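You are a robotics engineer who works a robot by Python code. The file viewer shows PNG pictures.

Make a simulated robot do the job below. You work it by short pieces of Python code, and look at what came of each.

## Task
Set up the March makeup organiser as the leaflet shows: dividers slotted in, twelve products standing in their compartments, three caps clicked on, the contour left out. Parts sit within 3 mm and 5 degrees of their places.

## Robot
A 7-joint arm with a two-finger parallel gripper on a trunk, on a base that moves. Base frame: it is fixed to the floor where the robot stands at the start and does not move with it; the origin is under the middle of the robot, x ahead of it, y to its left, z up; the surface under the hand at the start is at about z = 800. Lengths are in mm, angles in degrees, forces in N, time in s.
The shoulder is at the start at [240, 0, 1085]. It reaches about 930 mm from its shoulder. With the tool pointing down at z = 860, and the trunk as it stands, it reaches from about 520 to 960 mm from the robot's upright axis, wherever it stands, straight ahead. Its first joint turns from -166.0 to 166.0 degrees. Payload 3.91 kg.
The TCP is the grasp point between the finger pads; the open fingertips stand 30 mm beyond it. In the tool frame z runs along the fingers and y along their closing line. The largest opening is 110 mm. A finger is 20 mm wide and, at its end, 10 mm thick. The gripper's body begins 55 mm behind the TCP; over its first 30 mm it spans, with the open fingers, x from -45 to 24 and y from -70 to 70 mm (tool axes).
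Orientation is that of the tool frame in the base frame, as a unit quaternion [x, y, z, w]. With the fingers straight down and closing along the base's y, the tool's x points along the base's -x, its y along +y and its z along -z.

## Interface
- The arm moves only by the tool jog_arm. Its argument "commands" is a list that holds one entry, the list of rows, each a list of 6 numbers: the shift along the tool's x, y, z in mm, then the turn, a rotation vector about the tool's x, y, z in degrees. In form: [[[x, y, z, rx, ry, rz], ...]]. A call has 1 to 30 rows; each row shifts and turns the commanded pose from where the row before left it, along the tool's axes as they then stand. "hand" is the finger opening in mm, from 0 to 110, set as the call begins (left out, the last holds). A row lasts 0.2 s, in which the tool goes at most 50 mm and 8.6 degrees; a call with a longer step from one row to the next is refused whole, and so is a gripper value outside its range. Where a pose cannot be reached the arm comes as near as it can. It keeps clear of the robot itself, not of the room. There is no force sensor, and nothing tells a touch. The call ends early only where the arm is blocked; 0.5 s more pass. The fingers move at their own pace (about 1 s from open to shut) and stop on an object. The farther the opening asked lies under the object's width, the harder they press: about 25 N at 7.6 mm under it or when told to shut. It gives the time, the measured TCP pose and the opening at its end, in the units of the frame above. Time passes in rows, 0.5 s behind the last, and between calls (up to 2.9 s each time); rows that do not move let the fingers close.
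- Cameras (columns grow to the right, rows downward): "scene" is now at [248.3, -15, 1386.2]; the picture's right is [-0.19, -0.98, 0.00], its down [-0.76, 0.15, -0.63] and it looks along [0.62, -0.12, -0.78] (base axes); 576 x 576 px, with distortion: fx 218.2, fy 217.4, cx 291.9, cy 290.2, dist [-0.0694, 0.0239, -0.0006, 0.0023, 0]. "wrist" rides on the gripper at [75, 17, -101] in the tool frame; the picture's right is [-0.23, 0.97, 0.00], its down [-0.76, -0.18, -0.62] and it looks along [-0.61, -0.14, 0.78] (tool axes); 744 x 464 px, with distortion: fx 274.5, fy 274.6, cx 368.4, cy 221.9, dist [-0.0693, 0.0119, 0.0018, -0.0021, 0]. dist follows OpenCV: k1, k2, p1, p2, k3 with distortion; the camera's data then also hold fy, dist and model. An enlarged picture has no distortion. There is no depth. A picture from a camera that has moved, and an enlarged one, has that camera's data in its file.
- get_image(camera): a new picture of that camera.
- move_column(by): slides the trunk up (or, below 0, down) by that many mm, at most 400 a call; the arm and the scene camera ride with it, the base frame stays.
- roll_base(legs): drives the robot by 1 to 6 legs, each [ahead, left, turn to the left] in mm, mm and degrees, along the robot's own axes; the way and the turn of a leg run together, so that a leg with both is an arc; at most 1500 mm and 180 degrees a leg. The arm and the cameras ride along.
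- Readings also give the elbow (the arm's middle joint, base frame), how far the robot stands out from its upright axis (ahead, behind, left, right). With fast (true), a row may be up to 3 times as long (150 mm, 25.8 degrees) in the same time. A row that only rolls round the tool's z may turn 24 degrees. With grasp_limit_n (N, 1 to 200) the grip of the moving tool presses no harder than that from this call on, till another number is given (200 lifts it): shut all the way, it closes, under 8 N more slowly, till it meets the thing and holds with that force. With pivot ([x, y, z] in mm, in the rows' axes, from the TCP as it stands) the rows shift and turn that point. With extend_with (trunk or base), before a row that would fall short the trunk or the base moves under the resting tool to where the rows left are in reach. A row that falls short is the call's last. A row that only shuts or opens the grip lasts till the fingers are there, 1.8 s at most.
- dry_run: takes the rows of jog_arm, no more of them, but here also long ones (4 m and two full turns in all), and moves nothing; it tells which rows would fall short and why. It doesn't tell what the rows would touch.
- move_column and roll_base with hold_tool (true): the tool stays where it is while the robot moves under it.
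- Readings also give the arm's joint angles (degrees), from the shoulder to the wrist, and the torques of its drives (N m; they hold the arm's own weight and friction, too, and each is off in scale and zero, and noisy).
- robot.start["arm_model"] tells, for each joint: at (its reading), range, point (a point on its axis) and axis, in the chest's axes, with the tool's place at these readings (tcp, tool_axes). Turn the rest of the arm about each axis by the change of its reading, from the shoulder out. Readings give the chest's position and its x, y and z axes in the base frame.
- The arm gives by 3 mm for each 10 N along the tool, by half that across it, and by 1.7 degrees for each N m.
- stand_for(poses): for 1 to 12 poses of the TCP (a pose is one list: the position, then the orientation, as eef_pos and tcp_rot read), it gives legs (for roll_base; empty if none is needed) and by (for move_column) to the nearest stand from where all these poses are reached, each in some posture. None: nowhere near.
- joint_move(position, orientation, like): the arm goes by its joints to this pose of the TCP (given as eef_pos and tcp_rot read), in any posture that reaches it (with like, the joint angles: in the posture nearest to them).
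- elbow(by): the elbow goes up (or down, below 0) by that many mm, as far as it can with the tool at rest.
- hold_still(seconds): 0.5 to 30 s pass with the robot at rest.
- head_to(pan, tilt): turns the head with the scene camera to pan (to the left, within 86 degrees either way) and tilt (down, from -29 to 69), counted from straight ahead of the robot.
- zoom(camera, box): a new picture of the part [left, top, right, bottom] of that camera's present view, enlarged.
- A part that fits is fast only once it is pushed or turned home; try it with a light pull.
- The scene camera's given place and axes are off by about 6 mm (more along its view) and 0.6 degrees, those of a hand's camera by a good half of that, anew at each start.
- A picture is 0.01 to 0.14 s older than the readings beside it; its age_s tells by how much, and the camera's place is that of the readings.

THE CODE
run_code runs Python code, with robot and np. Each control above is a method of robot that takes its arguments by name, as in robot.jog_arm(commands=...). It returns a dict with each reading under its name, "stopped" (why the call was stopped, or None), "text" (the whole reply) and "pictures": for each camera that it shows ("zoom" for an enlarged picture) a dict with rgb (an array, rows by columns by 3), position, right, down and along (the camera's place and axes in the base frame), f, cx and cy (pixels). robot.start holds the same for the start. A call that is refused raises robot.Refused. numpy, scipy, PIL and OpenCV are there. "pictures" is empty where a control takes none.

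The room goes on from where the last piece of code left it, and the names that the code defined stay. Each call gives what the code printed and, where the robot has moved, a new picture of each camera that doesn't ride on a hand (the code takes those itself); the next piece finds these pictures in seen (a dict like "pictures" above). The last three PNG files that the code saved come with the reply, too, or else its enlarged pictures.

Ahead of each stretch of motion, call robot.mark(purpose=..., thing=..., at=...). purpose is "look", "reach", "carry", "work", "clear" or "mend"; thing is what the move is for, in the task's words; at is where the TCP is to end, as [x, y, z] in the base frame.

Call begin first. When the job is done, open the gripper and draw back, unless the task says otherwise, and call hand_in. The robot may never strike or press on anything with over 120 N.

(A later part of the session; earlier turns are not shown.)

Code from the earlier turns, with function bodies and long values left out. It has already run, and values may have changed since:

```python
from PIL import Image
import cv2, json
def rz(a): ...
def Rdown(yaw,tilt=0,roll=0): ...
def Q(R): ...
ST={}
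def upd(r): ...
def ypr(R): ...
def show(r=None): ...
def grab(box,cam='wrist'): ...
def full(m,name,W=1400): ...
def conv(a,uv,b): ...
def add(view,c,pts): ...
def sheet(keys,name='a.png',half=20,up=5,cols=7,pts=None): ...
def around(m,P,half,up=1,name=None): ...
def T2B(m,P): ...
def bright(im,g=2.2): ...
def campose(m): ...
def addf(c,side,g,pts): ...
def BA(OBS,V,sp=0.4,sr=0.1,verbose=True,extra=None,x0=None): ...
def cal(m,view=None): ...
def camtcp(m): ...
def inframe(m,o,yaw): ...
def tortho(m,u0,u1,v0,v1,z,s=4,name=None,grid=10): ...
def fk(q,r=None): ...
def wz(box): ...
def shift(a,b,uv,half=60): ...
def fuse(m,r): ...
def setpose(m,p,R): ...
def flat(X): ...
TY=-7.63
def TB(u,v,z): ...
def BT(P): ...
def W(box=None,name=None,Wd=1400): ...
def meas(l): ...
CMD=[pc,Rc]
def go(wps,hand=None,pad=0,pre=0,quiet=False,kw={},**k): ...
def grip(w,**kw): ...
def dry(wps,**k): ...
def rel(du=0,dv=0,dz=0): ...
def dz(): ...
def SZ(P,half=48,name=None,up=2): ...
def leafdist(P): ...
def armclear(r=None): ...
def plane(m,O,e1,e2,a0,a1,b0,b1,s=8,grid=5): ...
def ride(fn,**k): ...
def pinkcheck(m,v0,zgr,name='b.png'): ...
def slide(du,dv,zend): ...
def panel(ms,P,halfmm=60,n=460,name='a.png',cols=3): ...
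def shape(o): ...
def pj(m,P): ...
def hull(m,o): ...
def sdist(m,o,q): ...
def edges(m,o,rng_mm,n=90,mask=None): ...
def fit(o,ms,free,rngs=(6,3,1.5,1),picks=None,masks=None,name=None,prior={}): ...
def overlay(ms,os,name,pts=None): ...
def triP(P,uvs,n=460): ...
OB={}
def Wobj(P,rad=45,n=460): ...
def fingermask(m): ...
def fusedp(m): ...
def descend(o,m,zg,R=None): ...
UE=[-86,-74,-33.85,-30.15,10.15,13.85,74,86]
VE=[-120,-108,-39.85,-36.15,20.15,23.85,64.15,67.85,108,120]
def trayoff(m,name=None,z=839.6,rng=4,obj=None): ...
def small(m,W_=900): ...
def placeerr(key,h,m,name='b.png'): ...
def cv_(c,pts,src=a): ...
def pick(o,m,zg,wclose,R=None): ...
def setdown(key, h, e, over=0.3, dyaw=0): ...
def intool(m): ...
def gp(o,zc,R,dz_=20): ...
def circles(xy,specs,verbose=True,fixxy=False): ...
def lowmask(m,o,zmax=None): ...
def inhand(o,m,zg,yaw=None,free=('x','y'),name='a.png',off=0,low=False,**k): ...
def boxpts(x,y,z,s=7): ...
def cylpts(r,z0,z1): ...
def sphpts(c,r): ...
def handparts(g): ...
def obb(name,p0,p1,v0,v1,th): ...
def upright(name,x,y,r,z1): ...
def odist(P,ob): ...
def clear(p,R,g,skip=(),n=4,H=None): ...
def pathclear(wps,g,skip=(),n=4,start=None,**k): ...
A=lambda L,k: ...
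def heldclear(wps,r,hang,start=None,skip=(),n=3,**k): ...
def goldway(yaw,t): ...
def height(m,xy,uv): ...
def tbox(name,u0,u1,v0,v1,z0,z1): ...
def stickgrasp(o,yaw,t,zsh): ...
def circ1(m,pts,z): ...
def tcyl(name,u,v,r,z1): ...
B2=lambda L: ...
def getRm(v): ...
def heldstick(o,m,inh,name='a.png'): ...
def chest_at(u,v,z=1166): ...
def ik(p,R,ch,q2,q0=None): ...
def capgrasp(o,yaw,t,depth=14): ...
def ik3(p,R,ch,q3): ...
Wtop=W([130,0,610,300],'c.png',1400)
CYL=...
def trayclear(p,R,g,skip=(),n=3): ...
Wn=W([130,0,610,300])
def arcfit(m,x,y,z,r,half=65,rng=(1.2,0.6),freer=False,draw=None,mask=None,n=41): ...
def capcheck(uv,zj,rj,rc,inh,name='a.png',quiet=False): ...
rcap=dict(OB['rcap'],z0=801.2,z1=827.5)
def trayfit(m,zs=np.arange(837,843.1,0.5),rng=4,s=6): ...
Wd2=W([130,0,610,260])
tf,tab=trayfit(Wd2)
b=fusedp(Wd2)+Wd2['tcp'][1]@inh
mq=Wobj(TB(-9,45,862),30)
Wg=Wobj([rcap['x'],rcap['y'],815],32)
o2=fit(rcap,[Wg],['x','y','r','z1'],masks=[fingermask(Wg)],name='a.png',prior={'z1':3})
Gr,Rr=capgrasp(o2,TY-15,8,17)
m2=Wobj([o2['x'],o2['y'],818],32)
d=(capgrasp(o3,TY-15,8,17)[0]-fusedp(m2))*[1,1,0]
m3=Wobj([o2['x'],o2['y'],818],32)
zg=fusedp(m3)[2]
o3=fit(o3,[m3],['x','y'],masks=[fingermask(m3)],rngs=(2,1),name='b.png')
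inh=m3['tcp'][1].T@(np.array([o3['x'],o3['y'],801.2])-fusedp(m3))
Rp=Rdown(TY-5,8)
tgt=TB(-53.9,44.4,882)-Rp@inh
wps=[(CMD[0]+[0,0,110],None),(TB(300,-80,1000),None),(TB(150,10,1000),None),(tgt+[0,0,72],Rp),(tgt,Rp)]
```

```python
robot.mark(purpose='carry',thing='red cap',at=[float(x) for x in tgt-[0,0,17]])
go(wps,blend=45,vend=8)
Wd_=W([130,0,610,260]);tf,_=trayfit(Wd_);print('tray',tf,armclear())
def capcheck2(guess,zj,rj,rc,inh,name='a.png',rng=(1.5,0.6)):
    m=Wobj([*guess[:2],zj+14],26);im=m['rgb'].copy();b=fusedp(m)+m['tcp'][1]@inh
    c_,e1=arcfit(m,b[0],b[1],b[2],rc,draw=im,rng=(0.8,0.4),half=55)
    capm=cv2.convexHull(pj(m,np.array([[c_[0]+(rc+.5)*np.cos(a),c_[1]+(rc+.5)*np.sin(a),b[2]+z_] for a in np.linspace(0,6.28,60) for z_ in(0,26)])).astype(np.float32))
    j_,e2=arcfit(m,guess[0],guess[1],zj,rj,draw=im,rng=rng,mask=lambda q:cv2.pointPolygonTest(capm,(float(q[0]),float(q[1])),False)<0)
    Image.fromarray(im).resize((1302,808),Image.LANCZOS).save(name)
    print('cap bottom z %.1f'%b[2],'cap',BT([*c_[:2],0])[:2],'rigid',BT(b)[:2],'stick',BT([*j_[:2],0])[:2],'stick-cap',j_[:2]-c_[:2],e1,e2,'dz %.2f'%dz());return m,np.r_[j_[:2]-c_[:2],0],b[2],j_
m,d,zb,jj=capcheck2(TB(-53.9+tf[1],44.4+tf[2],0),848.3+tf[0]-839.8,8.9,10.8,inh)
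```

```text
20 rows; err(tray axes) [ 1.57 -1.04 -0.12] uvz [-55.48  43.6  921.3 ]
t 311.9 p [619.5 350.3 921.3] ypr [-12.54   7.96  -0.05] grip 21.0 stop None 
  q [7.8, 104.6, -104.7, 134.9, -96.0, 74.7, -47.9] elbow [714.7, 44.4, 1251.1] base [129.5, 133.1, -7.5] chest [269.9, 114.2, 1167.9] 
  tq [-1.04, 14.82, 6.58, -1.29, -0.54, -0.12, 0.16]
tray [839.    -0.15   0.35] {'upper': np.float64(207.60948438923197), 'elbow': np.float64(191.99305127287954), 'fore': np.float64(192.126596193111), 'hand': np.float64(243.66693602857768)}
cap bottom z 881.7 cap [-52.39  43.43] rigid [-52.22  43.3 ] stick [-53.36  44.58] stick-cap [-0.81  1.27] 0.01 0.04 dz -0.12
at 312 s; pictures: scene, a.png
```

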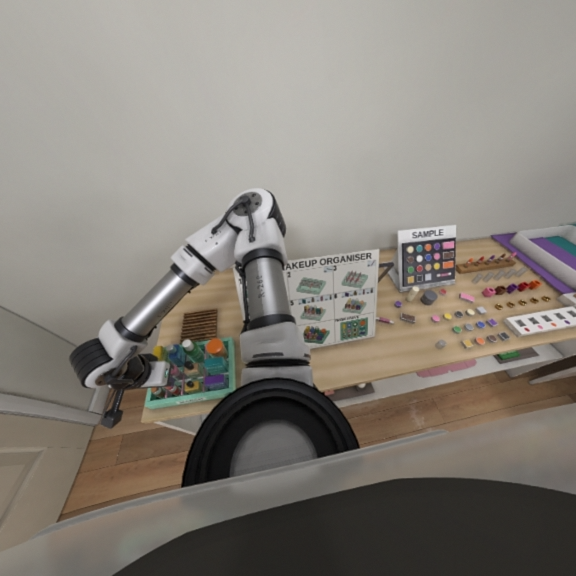

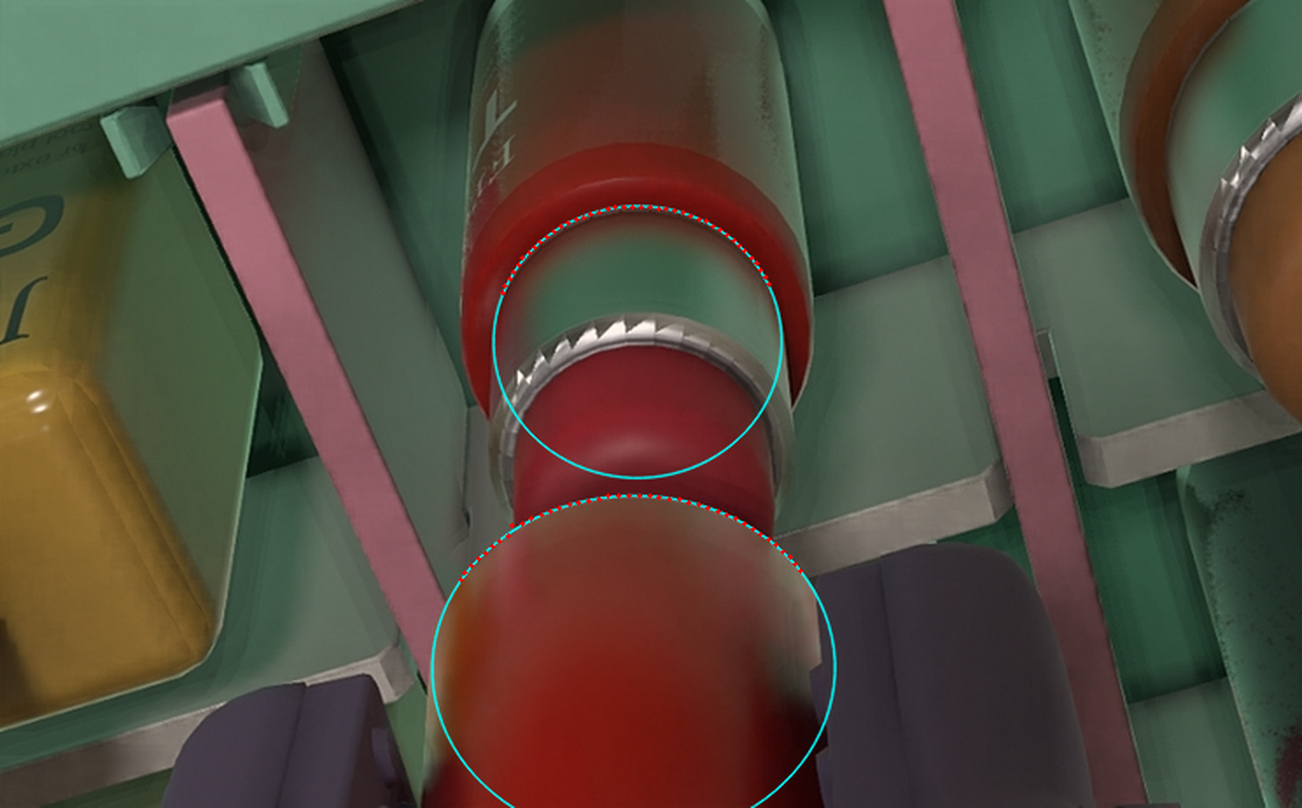

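```python
robot.mark(purpose='work',thing='red cap',at=[float(x) for x in ST['p']-[0,0,33]])
dd=d+rz(TY)@np.array([-0.25,0,0])
go([(CMD[0]+dd+[0,0,-5],None),(CMD[0]+dd+[0,0,-17.8],None)],v=8,acc=5,vend=3,blend=3)
Wd_=W([130,0,610,260]);tf,_=trayfit(Wd_);print('tray',tf)
m,d,zb,jj=capcheck2(TB(-53.7+tf[1],44.3+tf[2],0),848.3+tf[0]-839.8,8.9,10.8,inh,rng=(1.0,0.5))
```

```text
5 rows; err(tray axes) [ 0.2   1.3  -0.32] uvz [-58.07  47.08 903.3 ]
t 313.1 p [617.4 354.1 903.3] ypr [-12.54   7.96  -0.05] grip 21.0 stop None 
  q [6.4, 103.1, -107.3, 134.3, -98.7, 74.0, -46.7] elbow [720.8, 48.3, 1240.4] base [129.5, 133.1, -7.5] chest [269.9, 114.3, 1167.9] 
  tq [-1.25, 14.83, 6.37, -0.5, -0.5, -0.16, 0.21]
tray [838.5  -0.    0.7]
cap bottom z 864.2 cap [-54.53  46.4 ] rigid [-54.37  46.29] stick [-53.3   44.91] stick-cap [ 1.02 -1.64] 0.03 0.01 dz -0.32
at 313 s; pictures: scene, a.png
```

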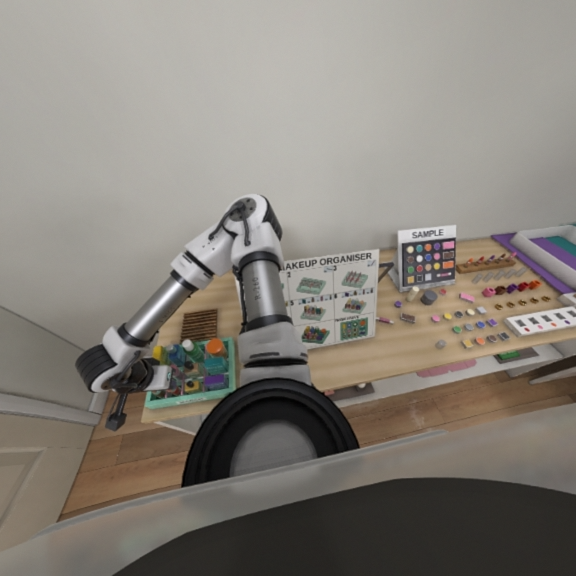

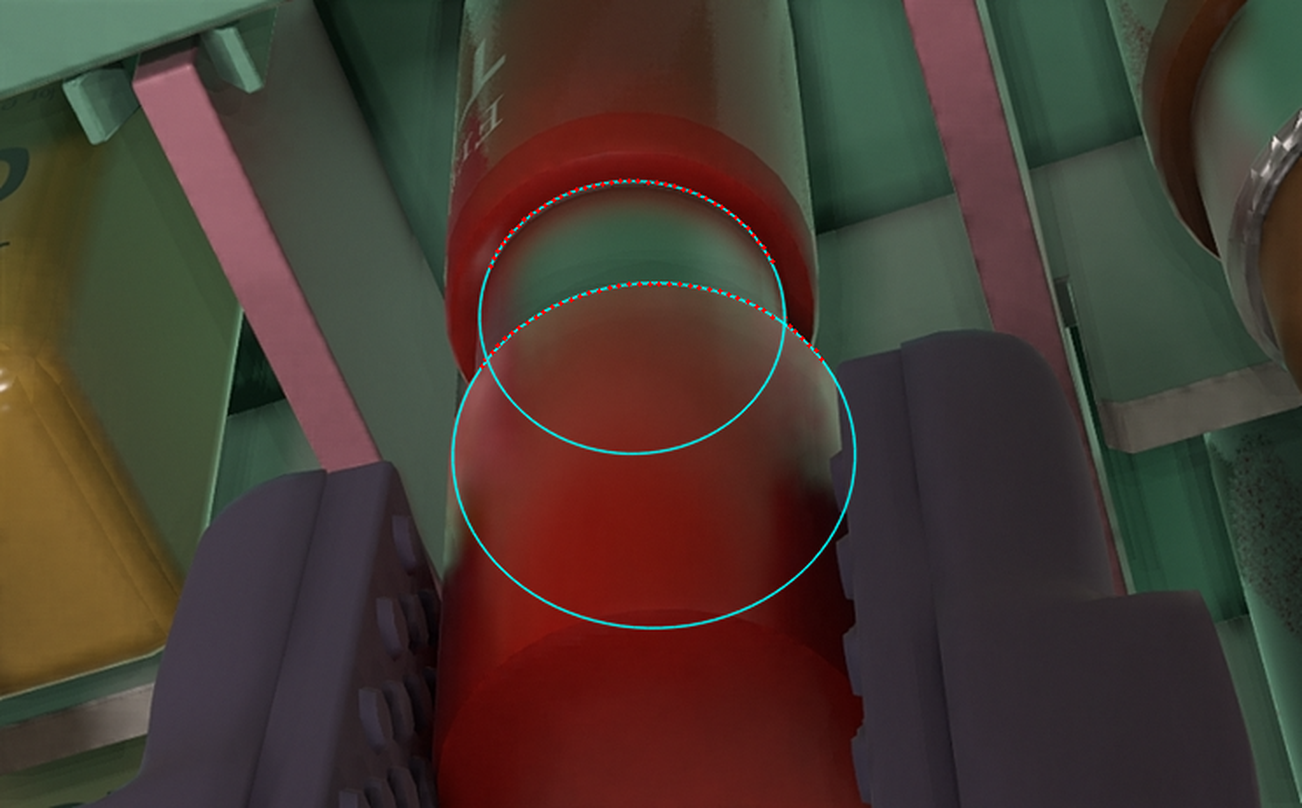

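```python
dd=d*0.85+rz(TY)@np.array([-0.2,0,0])
go([(CMD[0]+dd+[0,0,-1.5],None)],v=2,acc=2,vend=2,quiet=True)
Wd_=W([130,0,610,260]);tf,_=trayfit(Wd_);print('tray',tf,rz(TY).T@(ST['p']-CMD[0]))
m,d,zb,jj=capcheck2(TB(-53.5+tf[1],44.3+tf[2],0),848.3+tf[0]-839.8,8.9,10.8,inh,rng=(1.0,0.5))
```

```text
tray [839.    -0.85   0.35] [-0.39  0.68  0.88]
cap bottom z 863.3 cap [-54.6   44.79] rigid [-54.47  44.66] stick [-54.2   44.56] stick-cap [ 0.37 -0.28] 0.02 0.02 dz 0.88
at 314 s; pictures: scene, a.png
```

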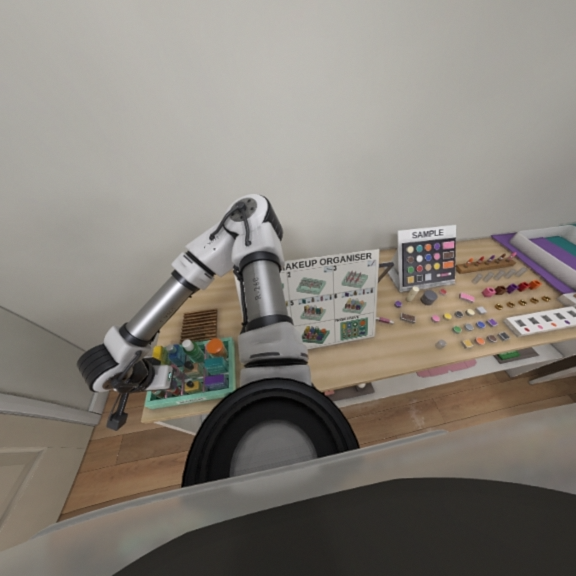

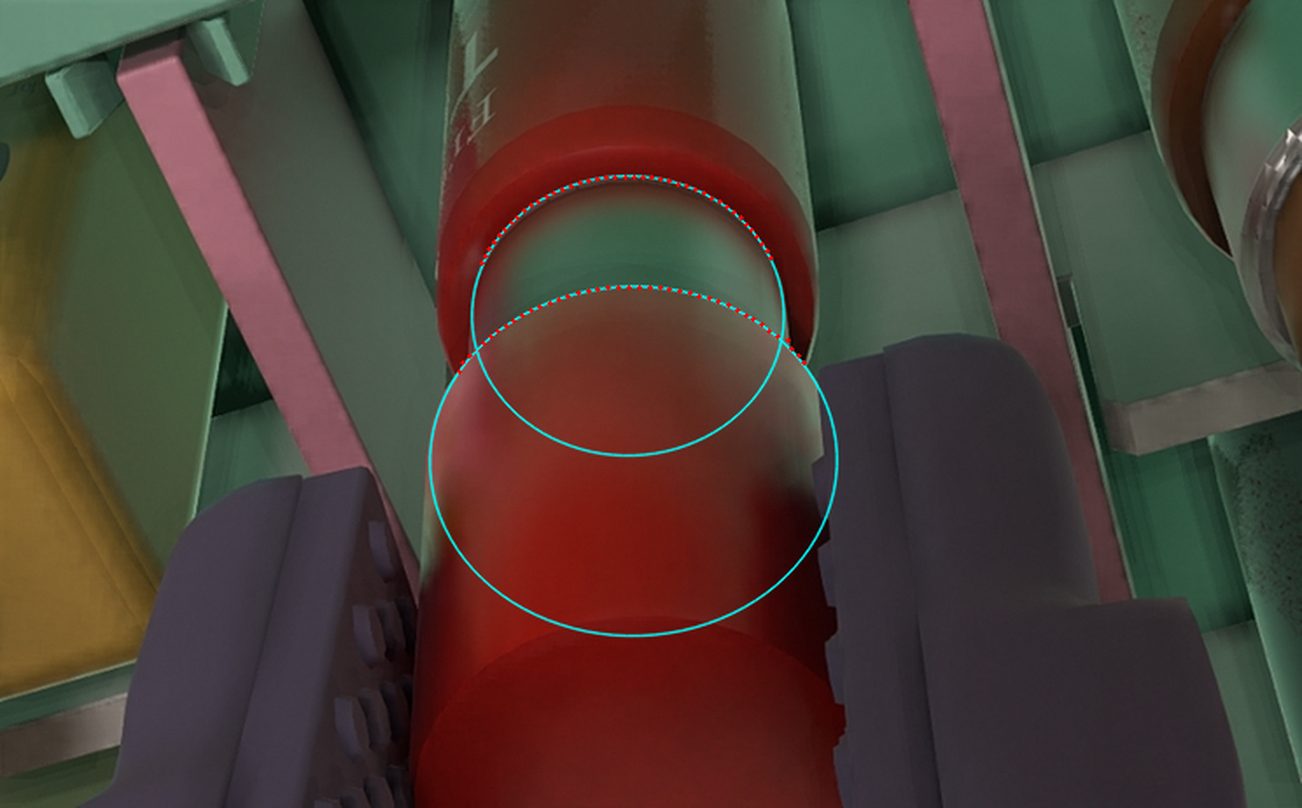

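```python
zsh=848.3+tf[0]-839.8
go([(CMD[0]+d*0.5+[0,0,-7.5],None)],v=3,acc=2,vend=3,quiet=True)
m=Wobj(TB(-54,44.4,862),26);full(m,'a.png',1302);zb=(fusedp(m)+m['tcp'][1]@inh)[2];print('dz',dz(),zb)
if dz()<2.2:
    go([(CMD[0]+[0,0,-(zb-zsh)-6.5+dz()],None)],v=3.5,acc=3,vend=2,pad=1,quiet=True)
    mp=Wobj(TB(-54,44.4,862),26);full(mp,'b.png',1302);print('dz',dz(),'bottom',BT(fusedp(mp)+mp['tcp'][1]@inh),ST['r']['gripper_width']);show()
```

```text
dz 0.07855392265935279 855.2017985331717
dz 7.7017985331716545 bottom [-54.01  45.14 848.52] 21.0
t 316.5 p [617.8 352.2 888.2] ypr [-12.55   8.2   -0.02] grip 21.0 stop None 
  q [5.6, 101.7, -109.8, 133.7, -101.5, 73.4, -45.9] elbow [721.3, 54.9, 1229.7] base [129.5, 133.0, -7.5] chest [268.1, 114.7, 1168.8] 
  tq [-2.01, 12.22, 2.34, -0.85, -0.07, -0.68, 0.13]
at 317 s; pictures: scene, a.png, b.png
```

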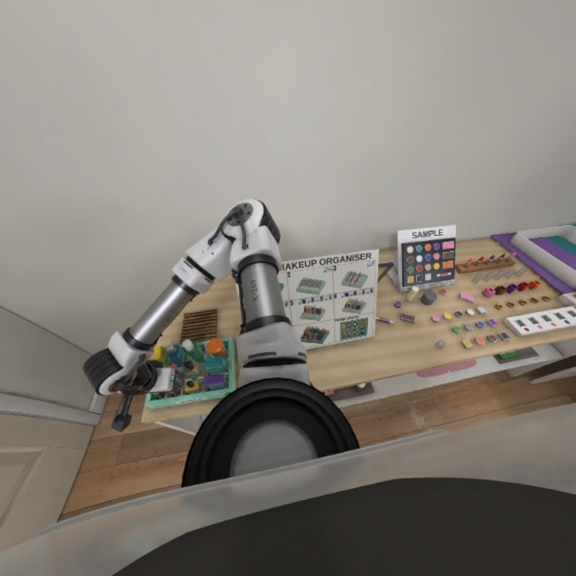

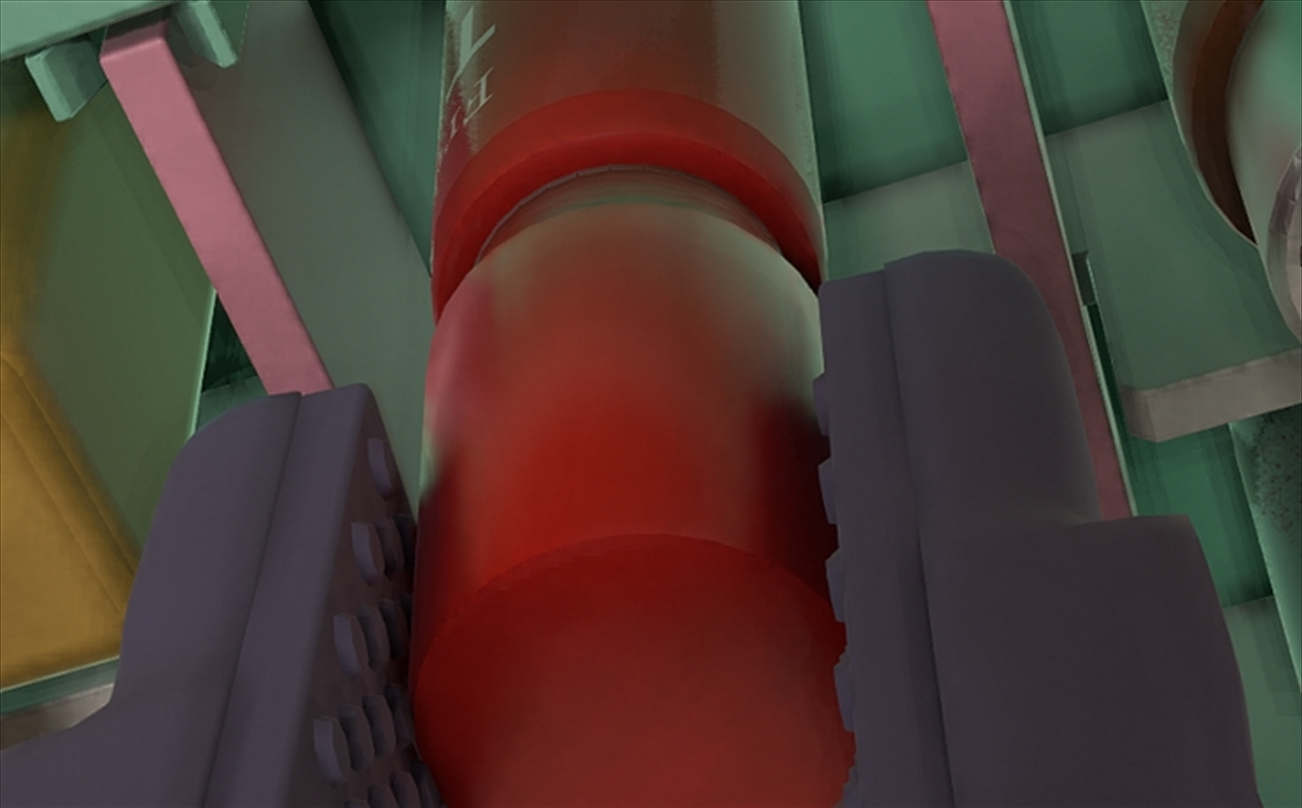

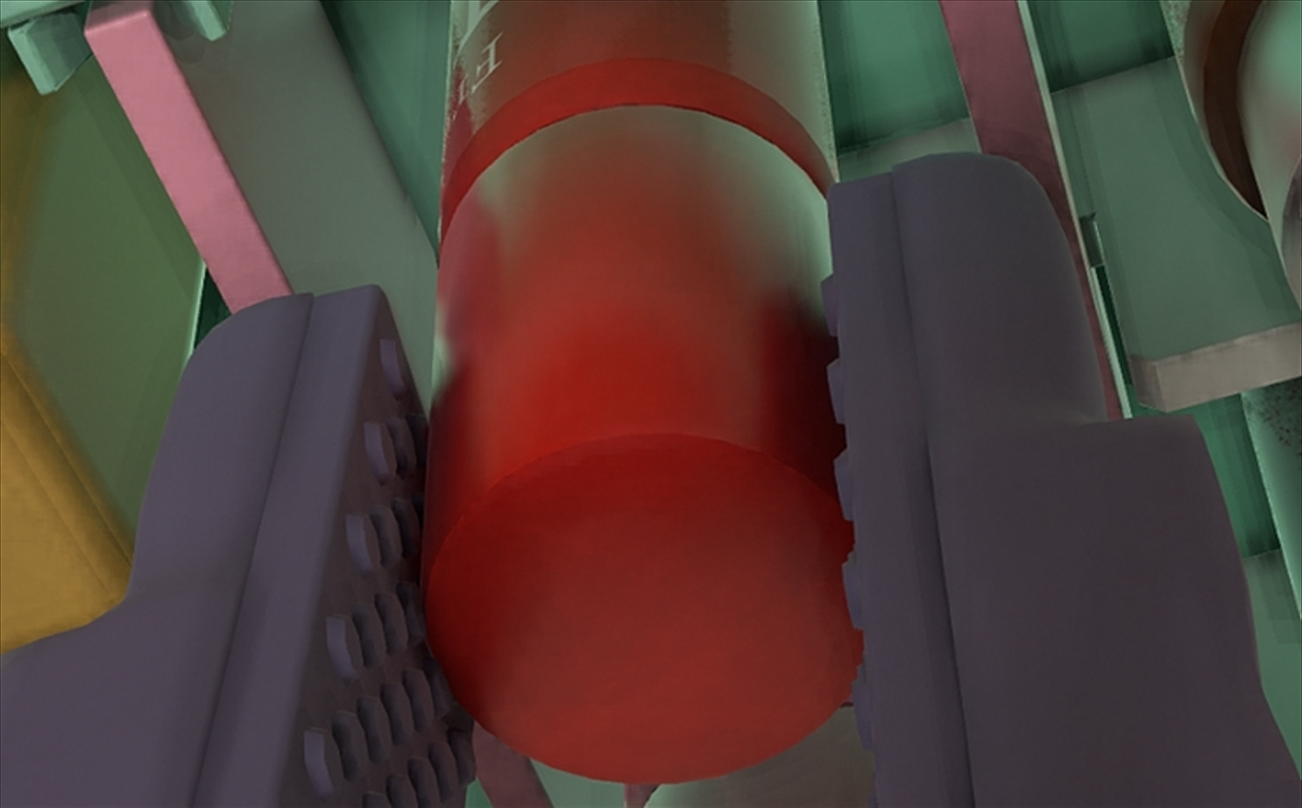

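```python
zc0=ST['p'][2]
go([(CMD[0]+[0,0,12.5],None)],v=6,acc=4,vend=3,quiet=True)
mq=Wobj(TB(-54,44.4,866),26);print('rise',ST['p'][2]-zc0,'dz',dz())
Image.fromarray(np.hstack([mp['rgb'],mq['rgb']])).save('a.png')
Wd_=W([130,0,610,260]);tf,_=trayfit(Wd_);b=BT(fusedp(Wd_)+Wd_['tcp'][1]@inh)-[tf[1],tf[2],tf[0]-839.8];print(tf,'red at',b)
```

```text
rise 5.599999999999909 dz 0.8017985331715636
[838.65  -1.36   0.14] red at [-53.43  44.4  855.45]
at 318 s; pictures: scene, a.png
```

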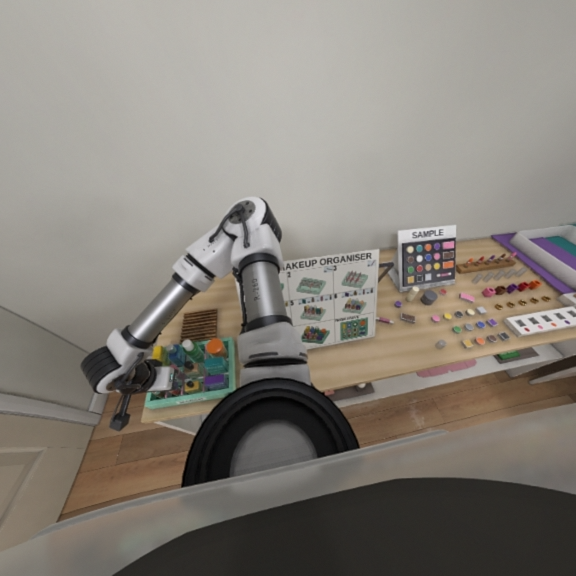

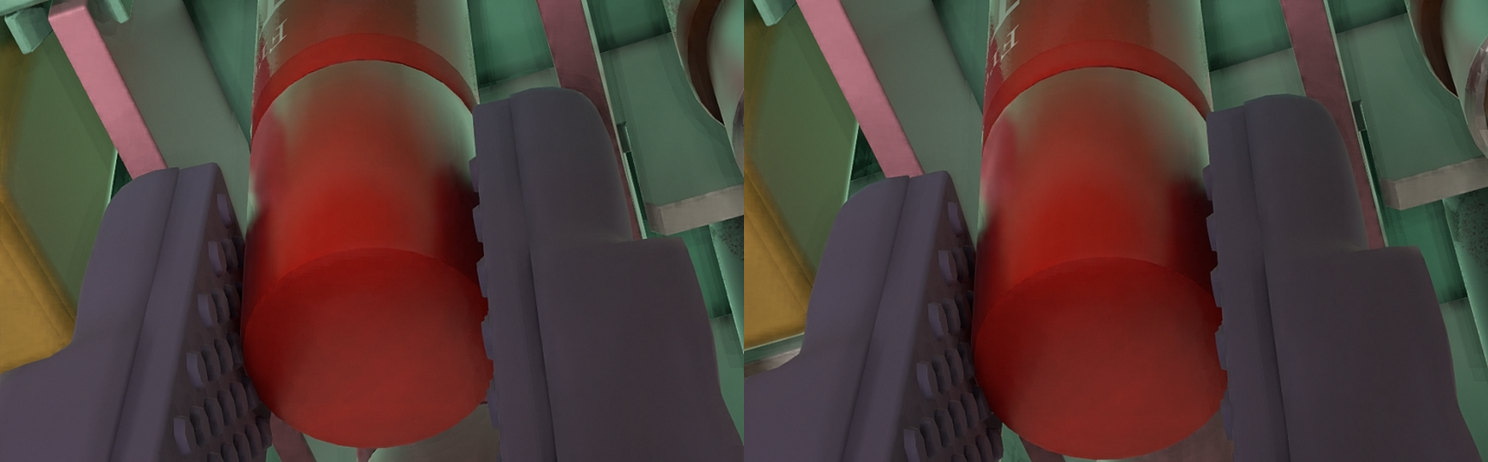

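```python
go([(CMD[0]+[-0.3,-0.2,-6.2],None)],v=3,acc=3,vend=2,quiet=True);print('dz',dz(),ST['p'][2]-zc0)
Wd_=W([130,0,610,260]);tf,_=trayfit(Wd_);b=BT(fusedp(Wd_)+Wd_['tcp'][1]@inh)-[tf[1],tf[2],tf[0]-839.8];print(tf,'red at',b)
CYL['red']=(b[0],b[1],10.9,876);tcyl('t_red',b[0],b[1],12,876)
cc=OB['ccap'];Sc=SZ([cc['x'],cc['y'],815],16,None,1);cc2=fit(cc,[Sc],['x','y'],rngs=(4,2,1),name='a.png')
Gc,Rcc=capgrasp(cc2,-95,0,17)
wps=[(CMD[0]+[0,0,85],None),(TB(42,-130,1000),Rdown(-35,0)),(TB(48,-380,995),Rdown(-65,0)),(TB(-50,-770,945),Rcc),(Gc+[0,0,55],Rcc)]
print(pathclear(wps,27,('t_red',),6,blend=40));r=dry(wps+[(Gc,Rcc)],blend=40)
```

```text
dz 1.1017985331716318 -0.3000000000000682
[838.65  -1.04   0.86] red at [-53.22  44.21 849.54]
{'x': 505.8, 'y': -481.8, 'z0': 801.2, 'z1': 827.8, 'r': 12.0} med 0.07
[(7.1, 'finger', 't_brown'), (16.1, 'finger', 't_gold'), (18.8, 'finger', 't_goldcap'), (20.7, 'finger', 't_blush'), (22.6, 'finger', 't_masc'), (24.8, 'finger', 't_base')]
26 1 every row is in reach
at 319 s; pictures: scene, a.png
```

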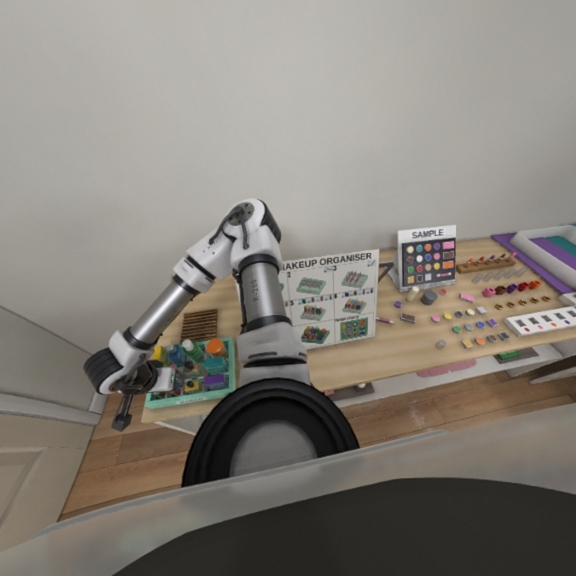

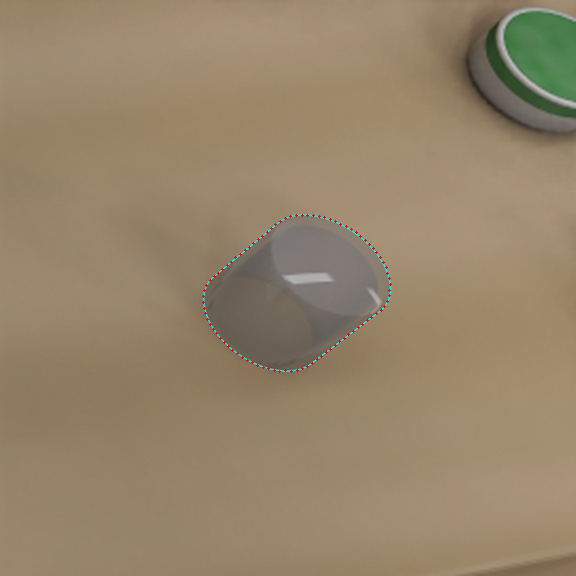

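```python
robot.mark(purpose='clear',thing='red cap',at=[float(x) for x in CMD[0]+[0,0,85]])
grip(27)
mq=Wobj(TB(-54,44,860),32);full(mq,'b.png',1000)
robot.mark(purpose='reach',thing='clear cap',at=[float(x) for x in Gc])
go(wps,blend=40,vend=10,acc=13)
Wg=Wobj([cc2['x'],cc2['y'],815],32)
o2=fit(cc2,[Wg],['x','y','r','z1'],masks=[fingermask(Wg)],name='a.png',prior={'z1':3},rngs=(4,2,1))
```

```text
grip 26.9 t 319.4 uvz [-56.85  44.73 888.1 ] d [0.65 0.56 1.3 ] None
26 rows; err(tray axes) [-0.03 -1.53  1.11] uvz [ -57.69 -797.75  896.9 ]
t 325.0 p [ 505.6 -483.3  896.9] ypr [-94.78   0.08  -0.08] grip 26.9 stop None 
  q [106.8, 93.3, -104.3, 77.9, -83.7, 76.8, -123.1] elbow [248.4, -241.0, 1181.0] base [129.5, 133.1, -7.5] chest [268.7, 115.5, 1168.1] 
  tq [-1.26, 23.12, 8.32, -1.68, -0.4, -0.26, 0.17]
{'x': 506.8, 'y': -479.6, 'z0': 801.2, 'z1': 827.5, 'r': 11.9} med 0.04
at 325 s; pictures: scene, b.png, a.png
```

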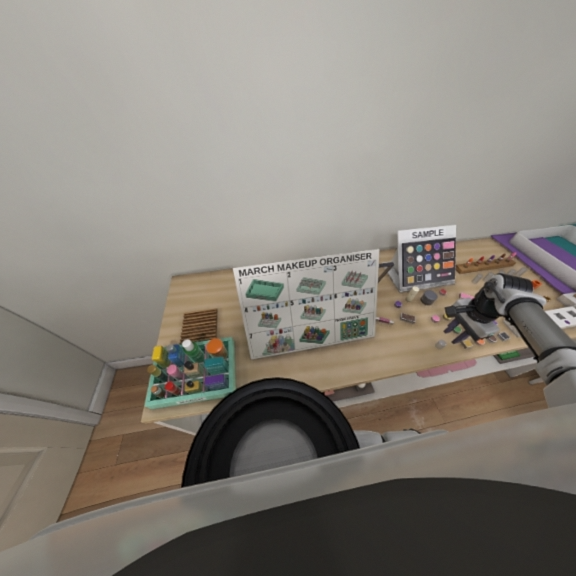

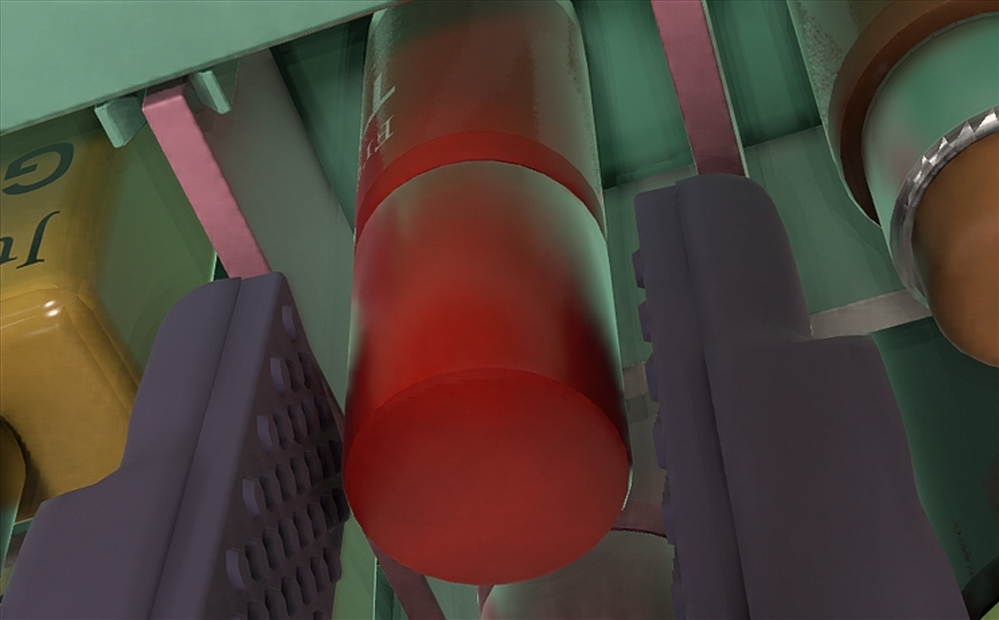

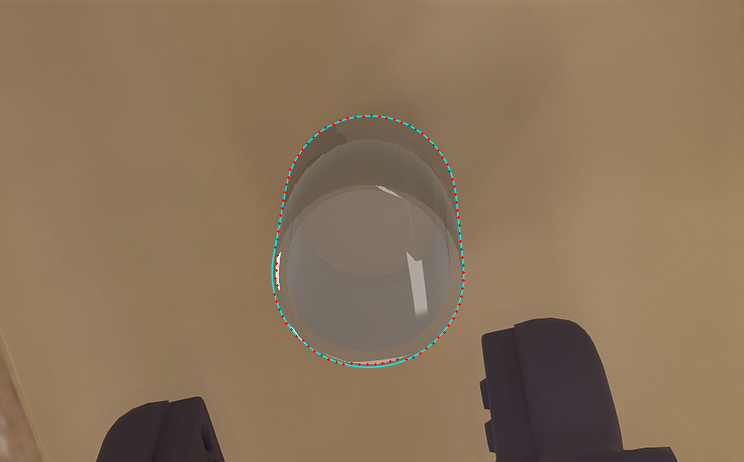

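```python
d=np.array([o2['x'],o2['y'],840.5])-fusedp(Wg);t=CMD[0]+d
go([(np.array([t[0],t[1],CMD[0][2]-18]),None),(t,None)],hand=38,v=16,acc=6,vend=6,blend=6)
m2=Wobj([o2['x'],o2['y'],818],32)
o3=fit(o2,[m2],['x','y'],masks=[fingermask(m2)],rngs=(3,1.5,1),name='a.png')
d=(np.array([o3['x'],o3['y'],0])-fusedp(m2))*[1,1,0];print('left',d,ypr(m2['tcp'][1]),fusedp(m2))
assert np.linalg.norm(d)<3
if np.linalg.norm(d)>0.8: go([(CMD[0]+d,None)],hand=15.5,pad=4,quiet=True);print('grip',ST['r']['gripper_width'])
else: grip(15.5)
m3=Wobj([o2['x'],o2['y'],818],32);zg=fusedp(m3)[2]
o3=fit(o3,[m3],['x','y'],masks=[fingermask(m3)],rngs=(2,1),name='b.png')
inh=m3['tcp'][1].T@(np.array([o3['x'],o3['y'],801.2])-fusedp(m3));print(zg,inh,ypr(m3['tcp'][1]));cap=dict(o3,z0=801.2)
for yr in(0,-15,-30):print(yr,trayclear(TB(-53.7,87.7,888),Rdown(TY+yr),30,('brown',)))
Rp=Rdown(TY);tgt=TB(-53.7,87.7,882)-Rp@inh
wps=[(CMD[0]+[0,0,60],None),(TB(48,-400,995),Rdown(-65,0)),(TB(42,-130,1000),Rdown(-35,0)),(tgt+[0,0,72],Rp),(tgt,Rp)]
print(pathclear(wps,24,('t_brown',),blend=40),heldclear(wps,14,40,blend=40));r=dry(wps+[(tgt-[0,0,40],Rp)],blend=40)
```

```text
6 rows; err(tray axes) [4.2  0.78 1.56] uvz [ -53.01 -792.07  841.  ]
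t 326.7 p [ 511.  -478.3  841. ] ypr [-94.62   0.08  -0.08] grip 38.1 stop None 
  q [105.5, 89.0, -107.6, 76.2, -86.9, 72.7, -122.6] elbow [258.0, -242.3, 1150.1] base [129.5, 133.1, -7.5] chest [268.7, 115.5, 1168.1] 
  tq [-0.49, 22.95, 8.03, -0.75, -0.3, -0.19, 0.2]
{'x': 508.3, 'y': -479.4, 'z0': 801.2, 'z1': 827.5, 'r': 11.9} med 0.09
left [-2.32 -0.97 -0.  ] [-94.62   0.13  -0.12] [ 510.59 -478.41  841.07]
grip 23.1
{'x': 506.7, 'y': -480.1, 'z0': 801.2, 'z1': 827.5, 'r': 11.9} med 0.07
840.7761701692544 [-0.69  0.18 39.58] [-94.59   0.13  -0.1 ]
0 [(6.1, 'red'), (17.2, 't_tray'), (24.8, 'masc')]
-15 [(4.6, 'red'), (17.2, 't_tray'), (20.2, 'masc')]
-30 [(5.4, 'red'), (15.6, 'masc'), (17.2, 't_tray')]
[(17.5, 'finger', 't_red'), (23.8, 'finger', 't_masc'), (28.6, 'finger', 't_blush'), (31.4, 'finger', 'leaflet')] [(9.6, 't_brown'), (19.9, 't_masc'), (20.0, 't_red')]
27 1 every row is in reach
at 328 s; pictures: scene, a.png, b.png
```

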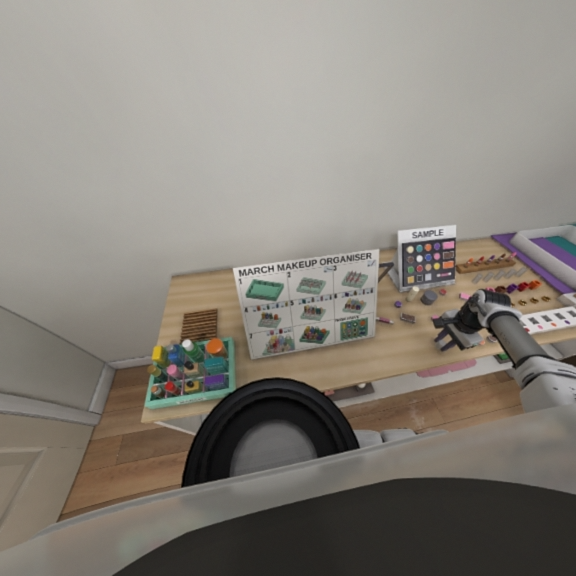

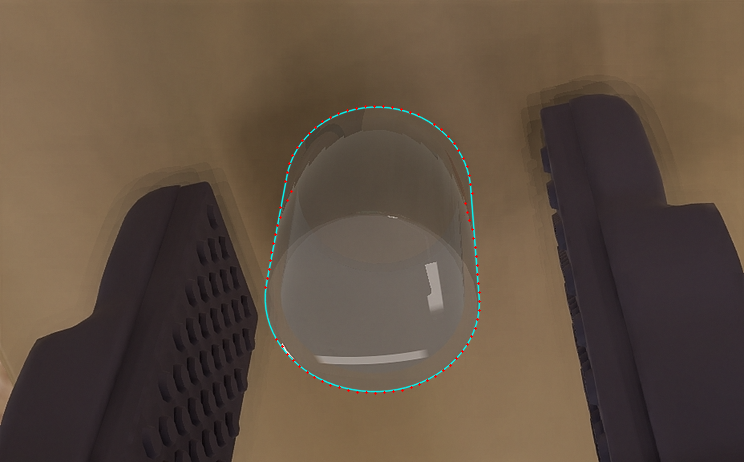

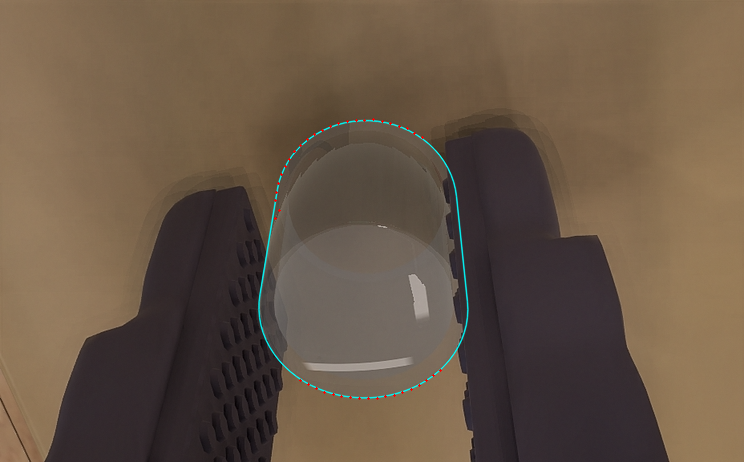

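```python
robot.mark(purpose='carry',thing='clear cap',at=[float(x) for x in tgt-[0,0,17]])
go(wps,blend=40,vend=8)
Wd_=W([130,0,610,260]);tf,_=trayfit(Wd_);print('tray',tf,rz(TY).T@(ST['p']-CMD[0]))
m,d,zb,jj=capcheck2(TB(-53.7+tf[1],87.7+tf[2],0),848.7+tf[0]-839.8,9.85,11.9,inh)
```

```text
28 rows; err(tray axes) [ 2.27 -0.49  1.42] uvz [-52.12  87.03 923.  ]
t 334.0 p [628.6 392.9 923. ] ypr [-7.34 -0.01  0.11] grip 23.1 stop None 
  q [4.8, 101.2, -103.0, 125.7, -88.2, 72.9, -60.8] elbow [721.1, 58.9, 1232.4] base [129.5, 133.1, -7.5] chest [269.3, 115.1, 1169.8] 
  tq [-0.15, 16.28, 7.41, -1.45, -0.25, -0.28, 0.14]
tray [839.79   0.11  -0.29] [ 2.27 -0.49  1.42]
cap bottom z 883.2 cap [-52.01  87.18] rigid [-51.95  87.2 ] stick [-52.9   87.15] stick-cap [-0.89  0.09] 0.0 0.01 dz 1.42
at 334 s; pictures: scene, a.png
```

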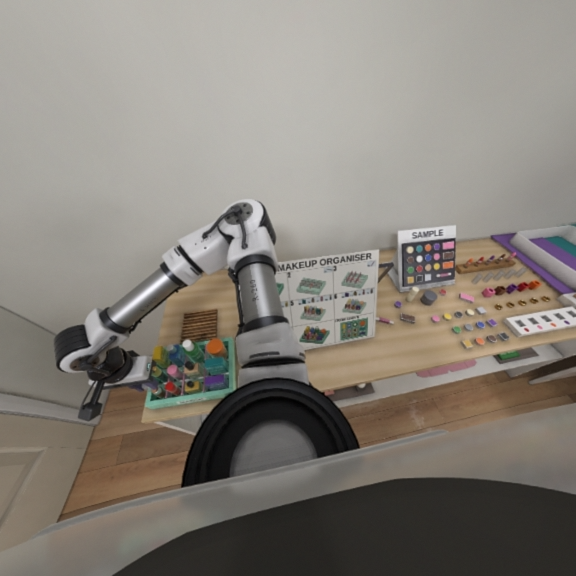

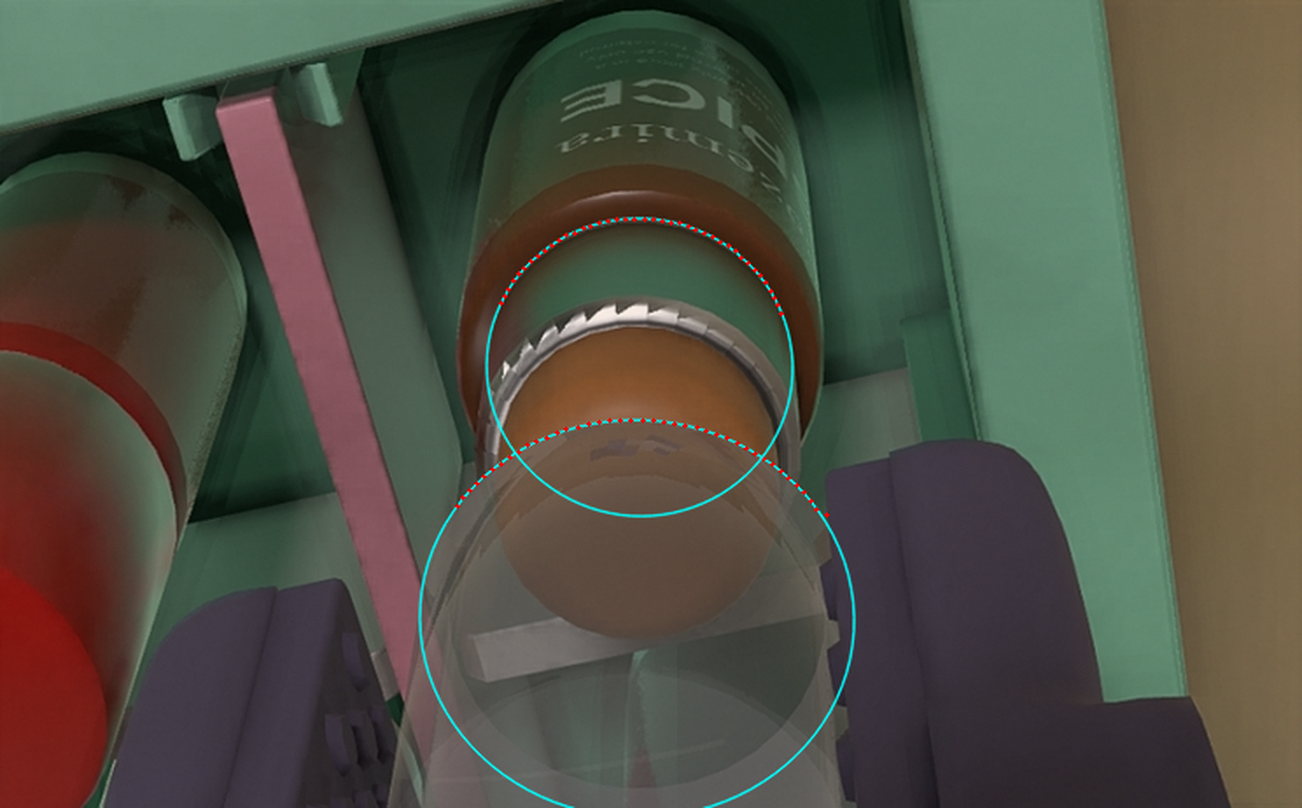

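```python
robot.mark(purpose='work',thing='clear cap',at=[float(x) for x in ST['p']-[0,0,34]])
go([(CMD[0]+[0,0,-18.5],None)],v=8,acc=5,vend=3)
Wd_=W([130,0,610,260]);tf,_=trayfit(Wd_);print('tray',tf,rz(TY).T@(ST['p']-CMD[0]))
m,d,zb,jj=capcheck2(TB(-53.1+tf[1],87.45+tf[2],0),848.7+tf[0]-839.8,9.85,11.9,inh,rng=(1.0,0.5))
```

```text
5 rows; err(tray axes) [ 0.9  -0.77 -0.38] uvz [-53.5   86.74 902.7 ]
t 335.2 p [627.2 392.8 902.7] ypr [-7.45 -0.12  0.11] grip 23.1 stop None 
  q [4.2, 99.8, -105.4, 125.3, -90.7, 71.7, -60.3] elbow [725.3, 63.4, 1222.3] base [129.5, 133.1, -7.5] chest [269.3, 115.1, 1169.8] 
  tq [-0.77, 15.93, 7.44, -1.38, -0.35, -0.2, 0.15]
tray [839.57  -0.6    0.22] [ 0.9  -0.77 -0.38]
cap bottom z 863.8 cap [-52.76  87.19] rigid [-52.73  87.23] stick [-53.66  87.67] stick-cap [-0.83  0.6 ] 0.01 0.02 dz -0.38
at 335 s; pictures: scene, a.png
```

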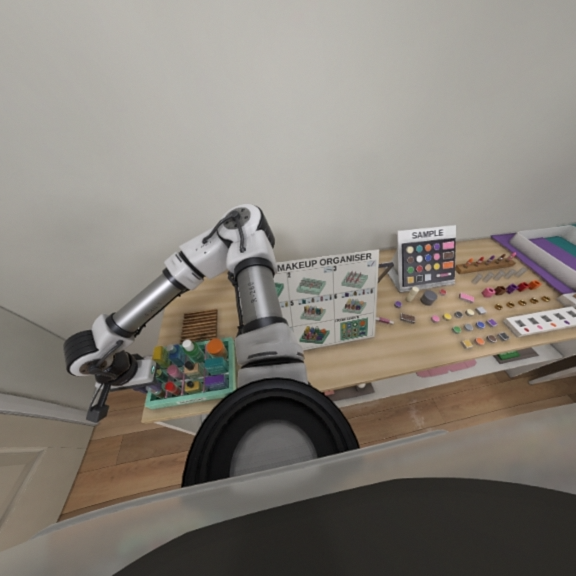

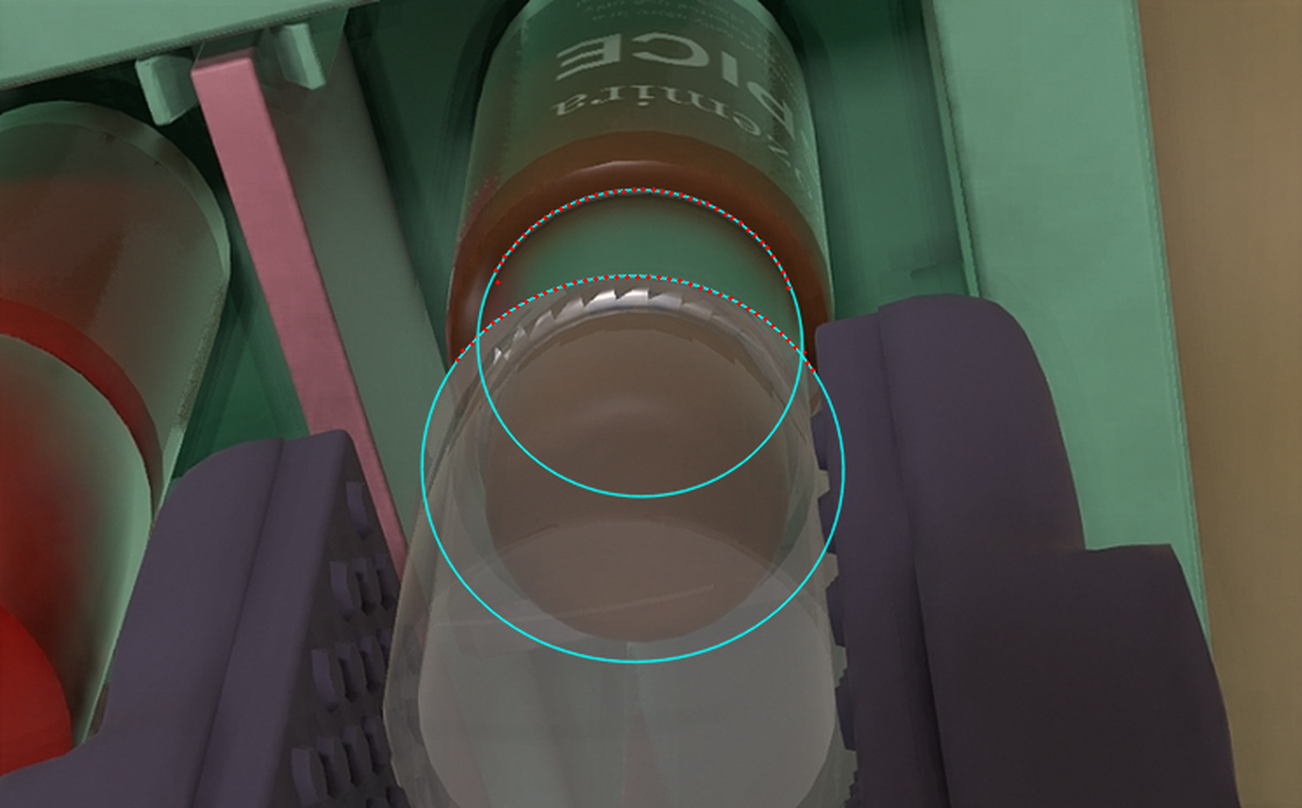

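```python
zsh=848.7+tf[0]-839.8
go([(CMD[0]+d*0.7+[0,0,-1],None),(CMD[0]+d*0.7+[0,0,-8],None)],v=2.5,acc=1.5,vend=3,blend=0.5,quiet=True)
m=Wobj(TB(-53.5,87.5,862),26);full(m,'a.png',1302);zb=(fusedp(m)+m['tcp'][1]@inh)[2];print('dz',dz(),zb)
if dz()<2.2:
    go([(CMD[0]+[0,0,-(zb-zsh)-6.5+dz()],None)],v=3.5,acc=3,vend=2,pad=1,quiet=True)
    mp=Wobj(TB(-53.5,87.5,862),26);full(mp,'b.png',1302);print('dz',dz(),'bottom',BT(fusedp(mp)+mp['tcp'][1]@inh),ST['r']['gripper_width']);show()
```

```text
dz 1.6224130673805348 856.6113474019476
dz 6.243140636365979 bottom [-54.64  87.58 848.85] 23.1
t 337.9 p [625.5 393.8 888.3] ypr [-7.45  0.11  0.12] grip 23.1 stop None 
  q [3.2, 98.6, -107.5, 124.6, -92.9, 70.9, -59.5] elbow [723.2, 67.5, 1214.0] base [129.5, 133.0, -7.5] chest [266.9, 114.7, 1169.9] 
  tq [-2.24, 13.04, 2.63, -1.01, -0.28, -0.59, 0.14]
at 338 s; pictures: scene, a.png, b.png
```

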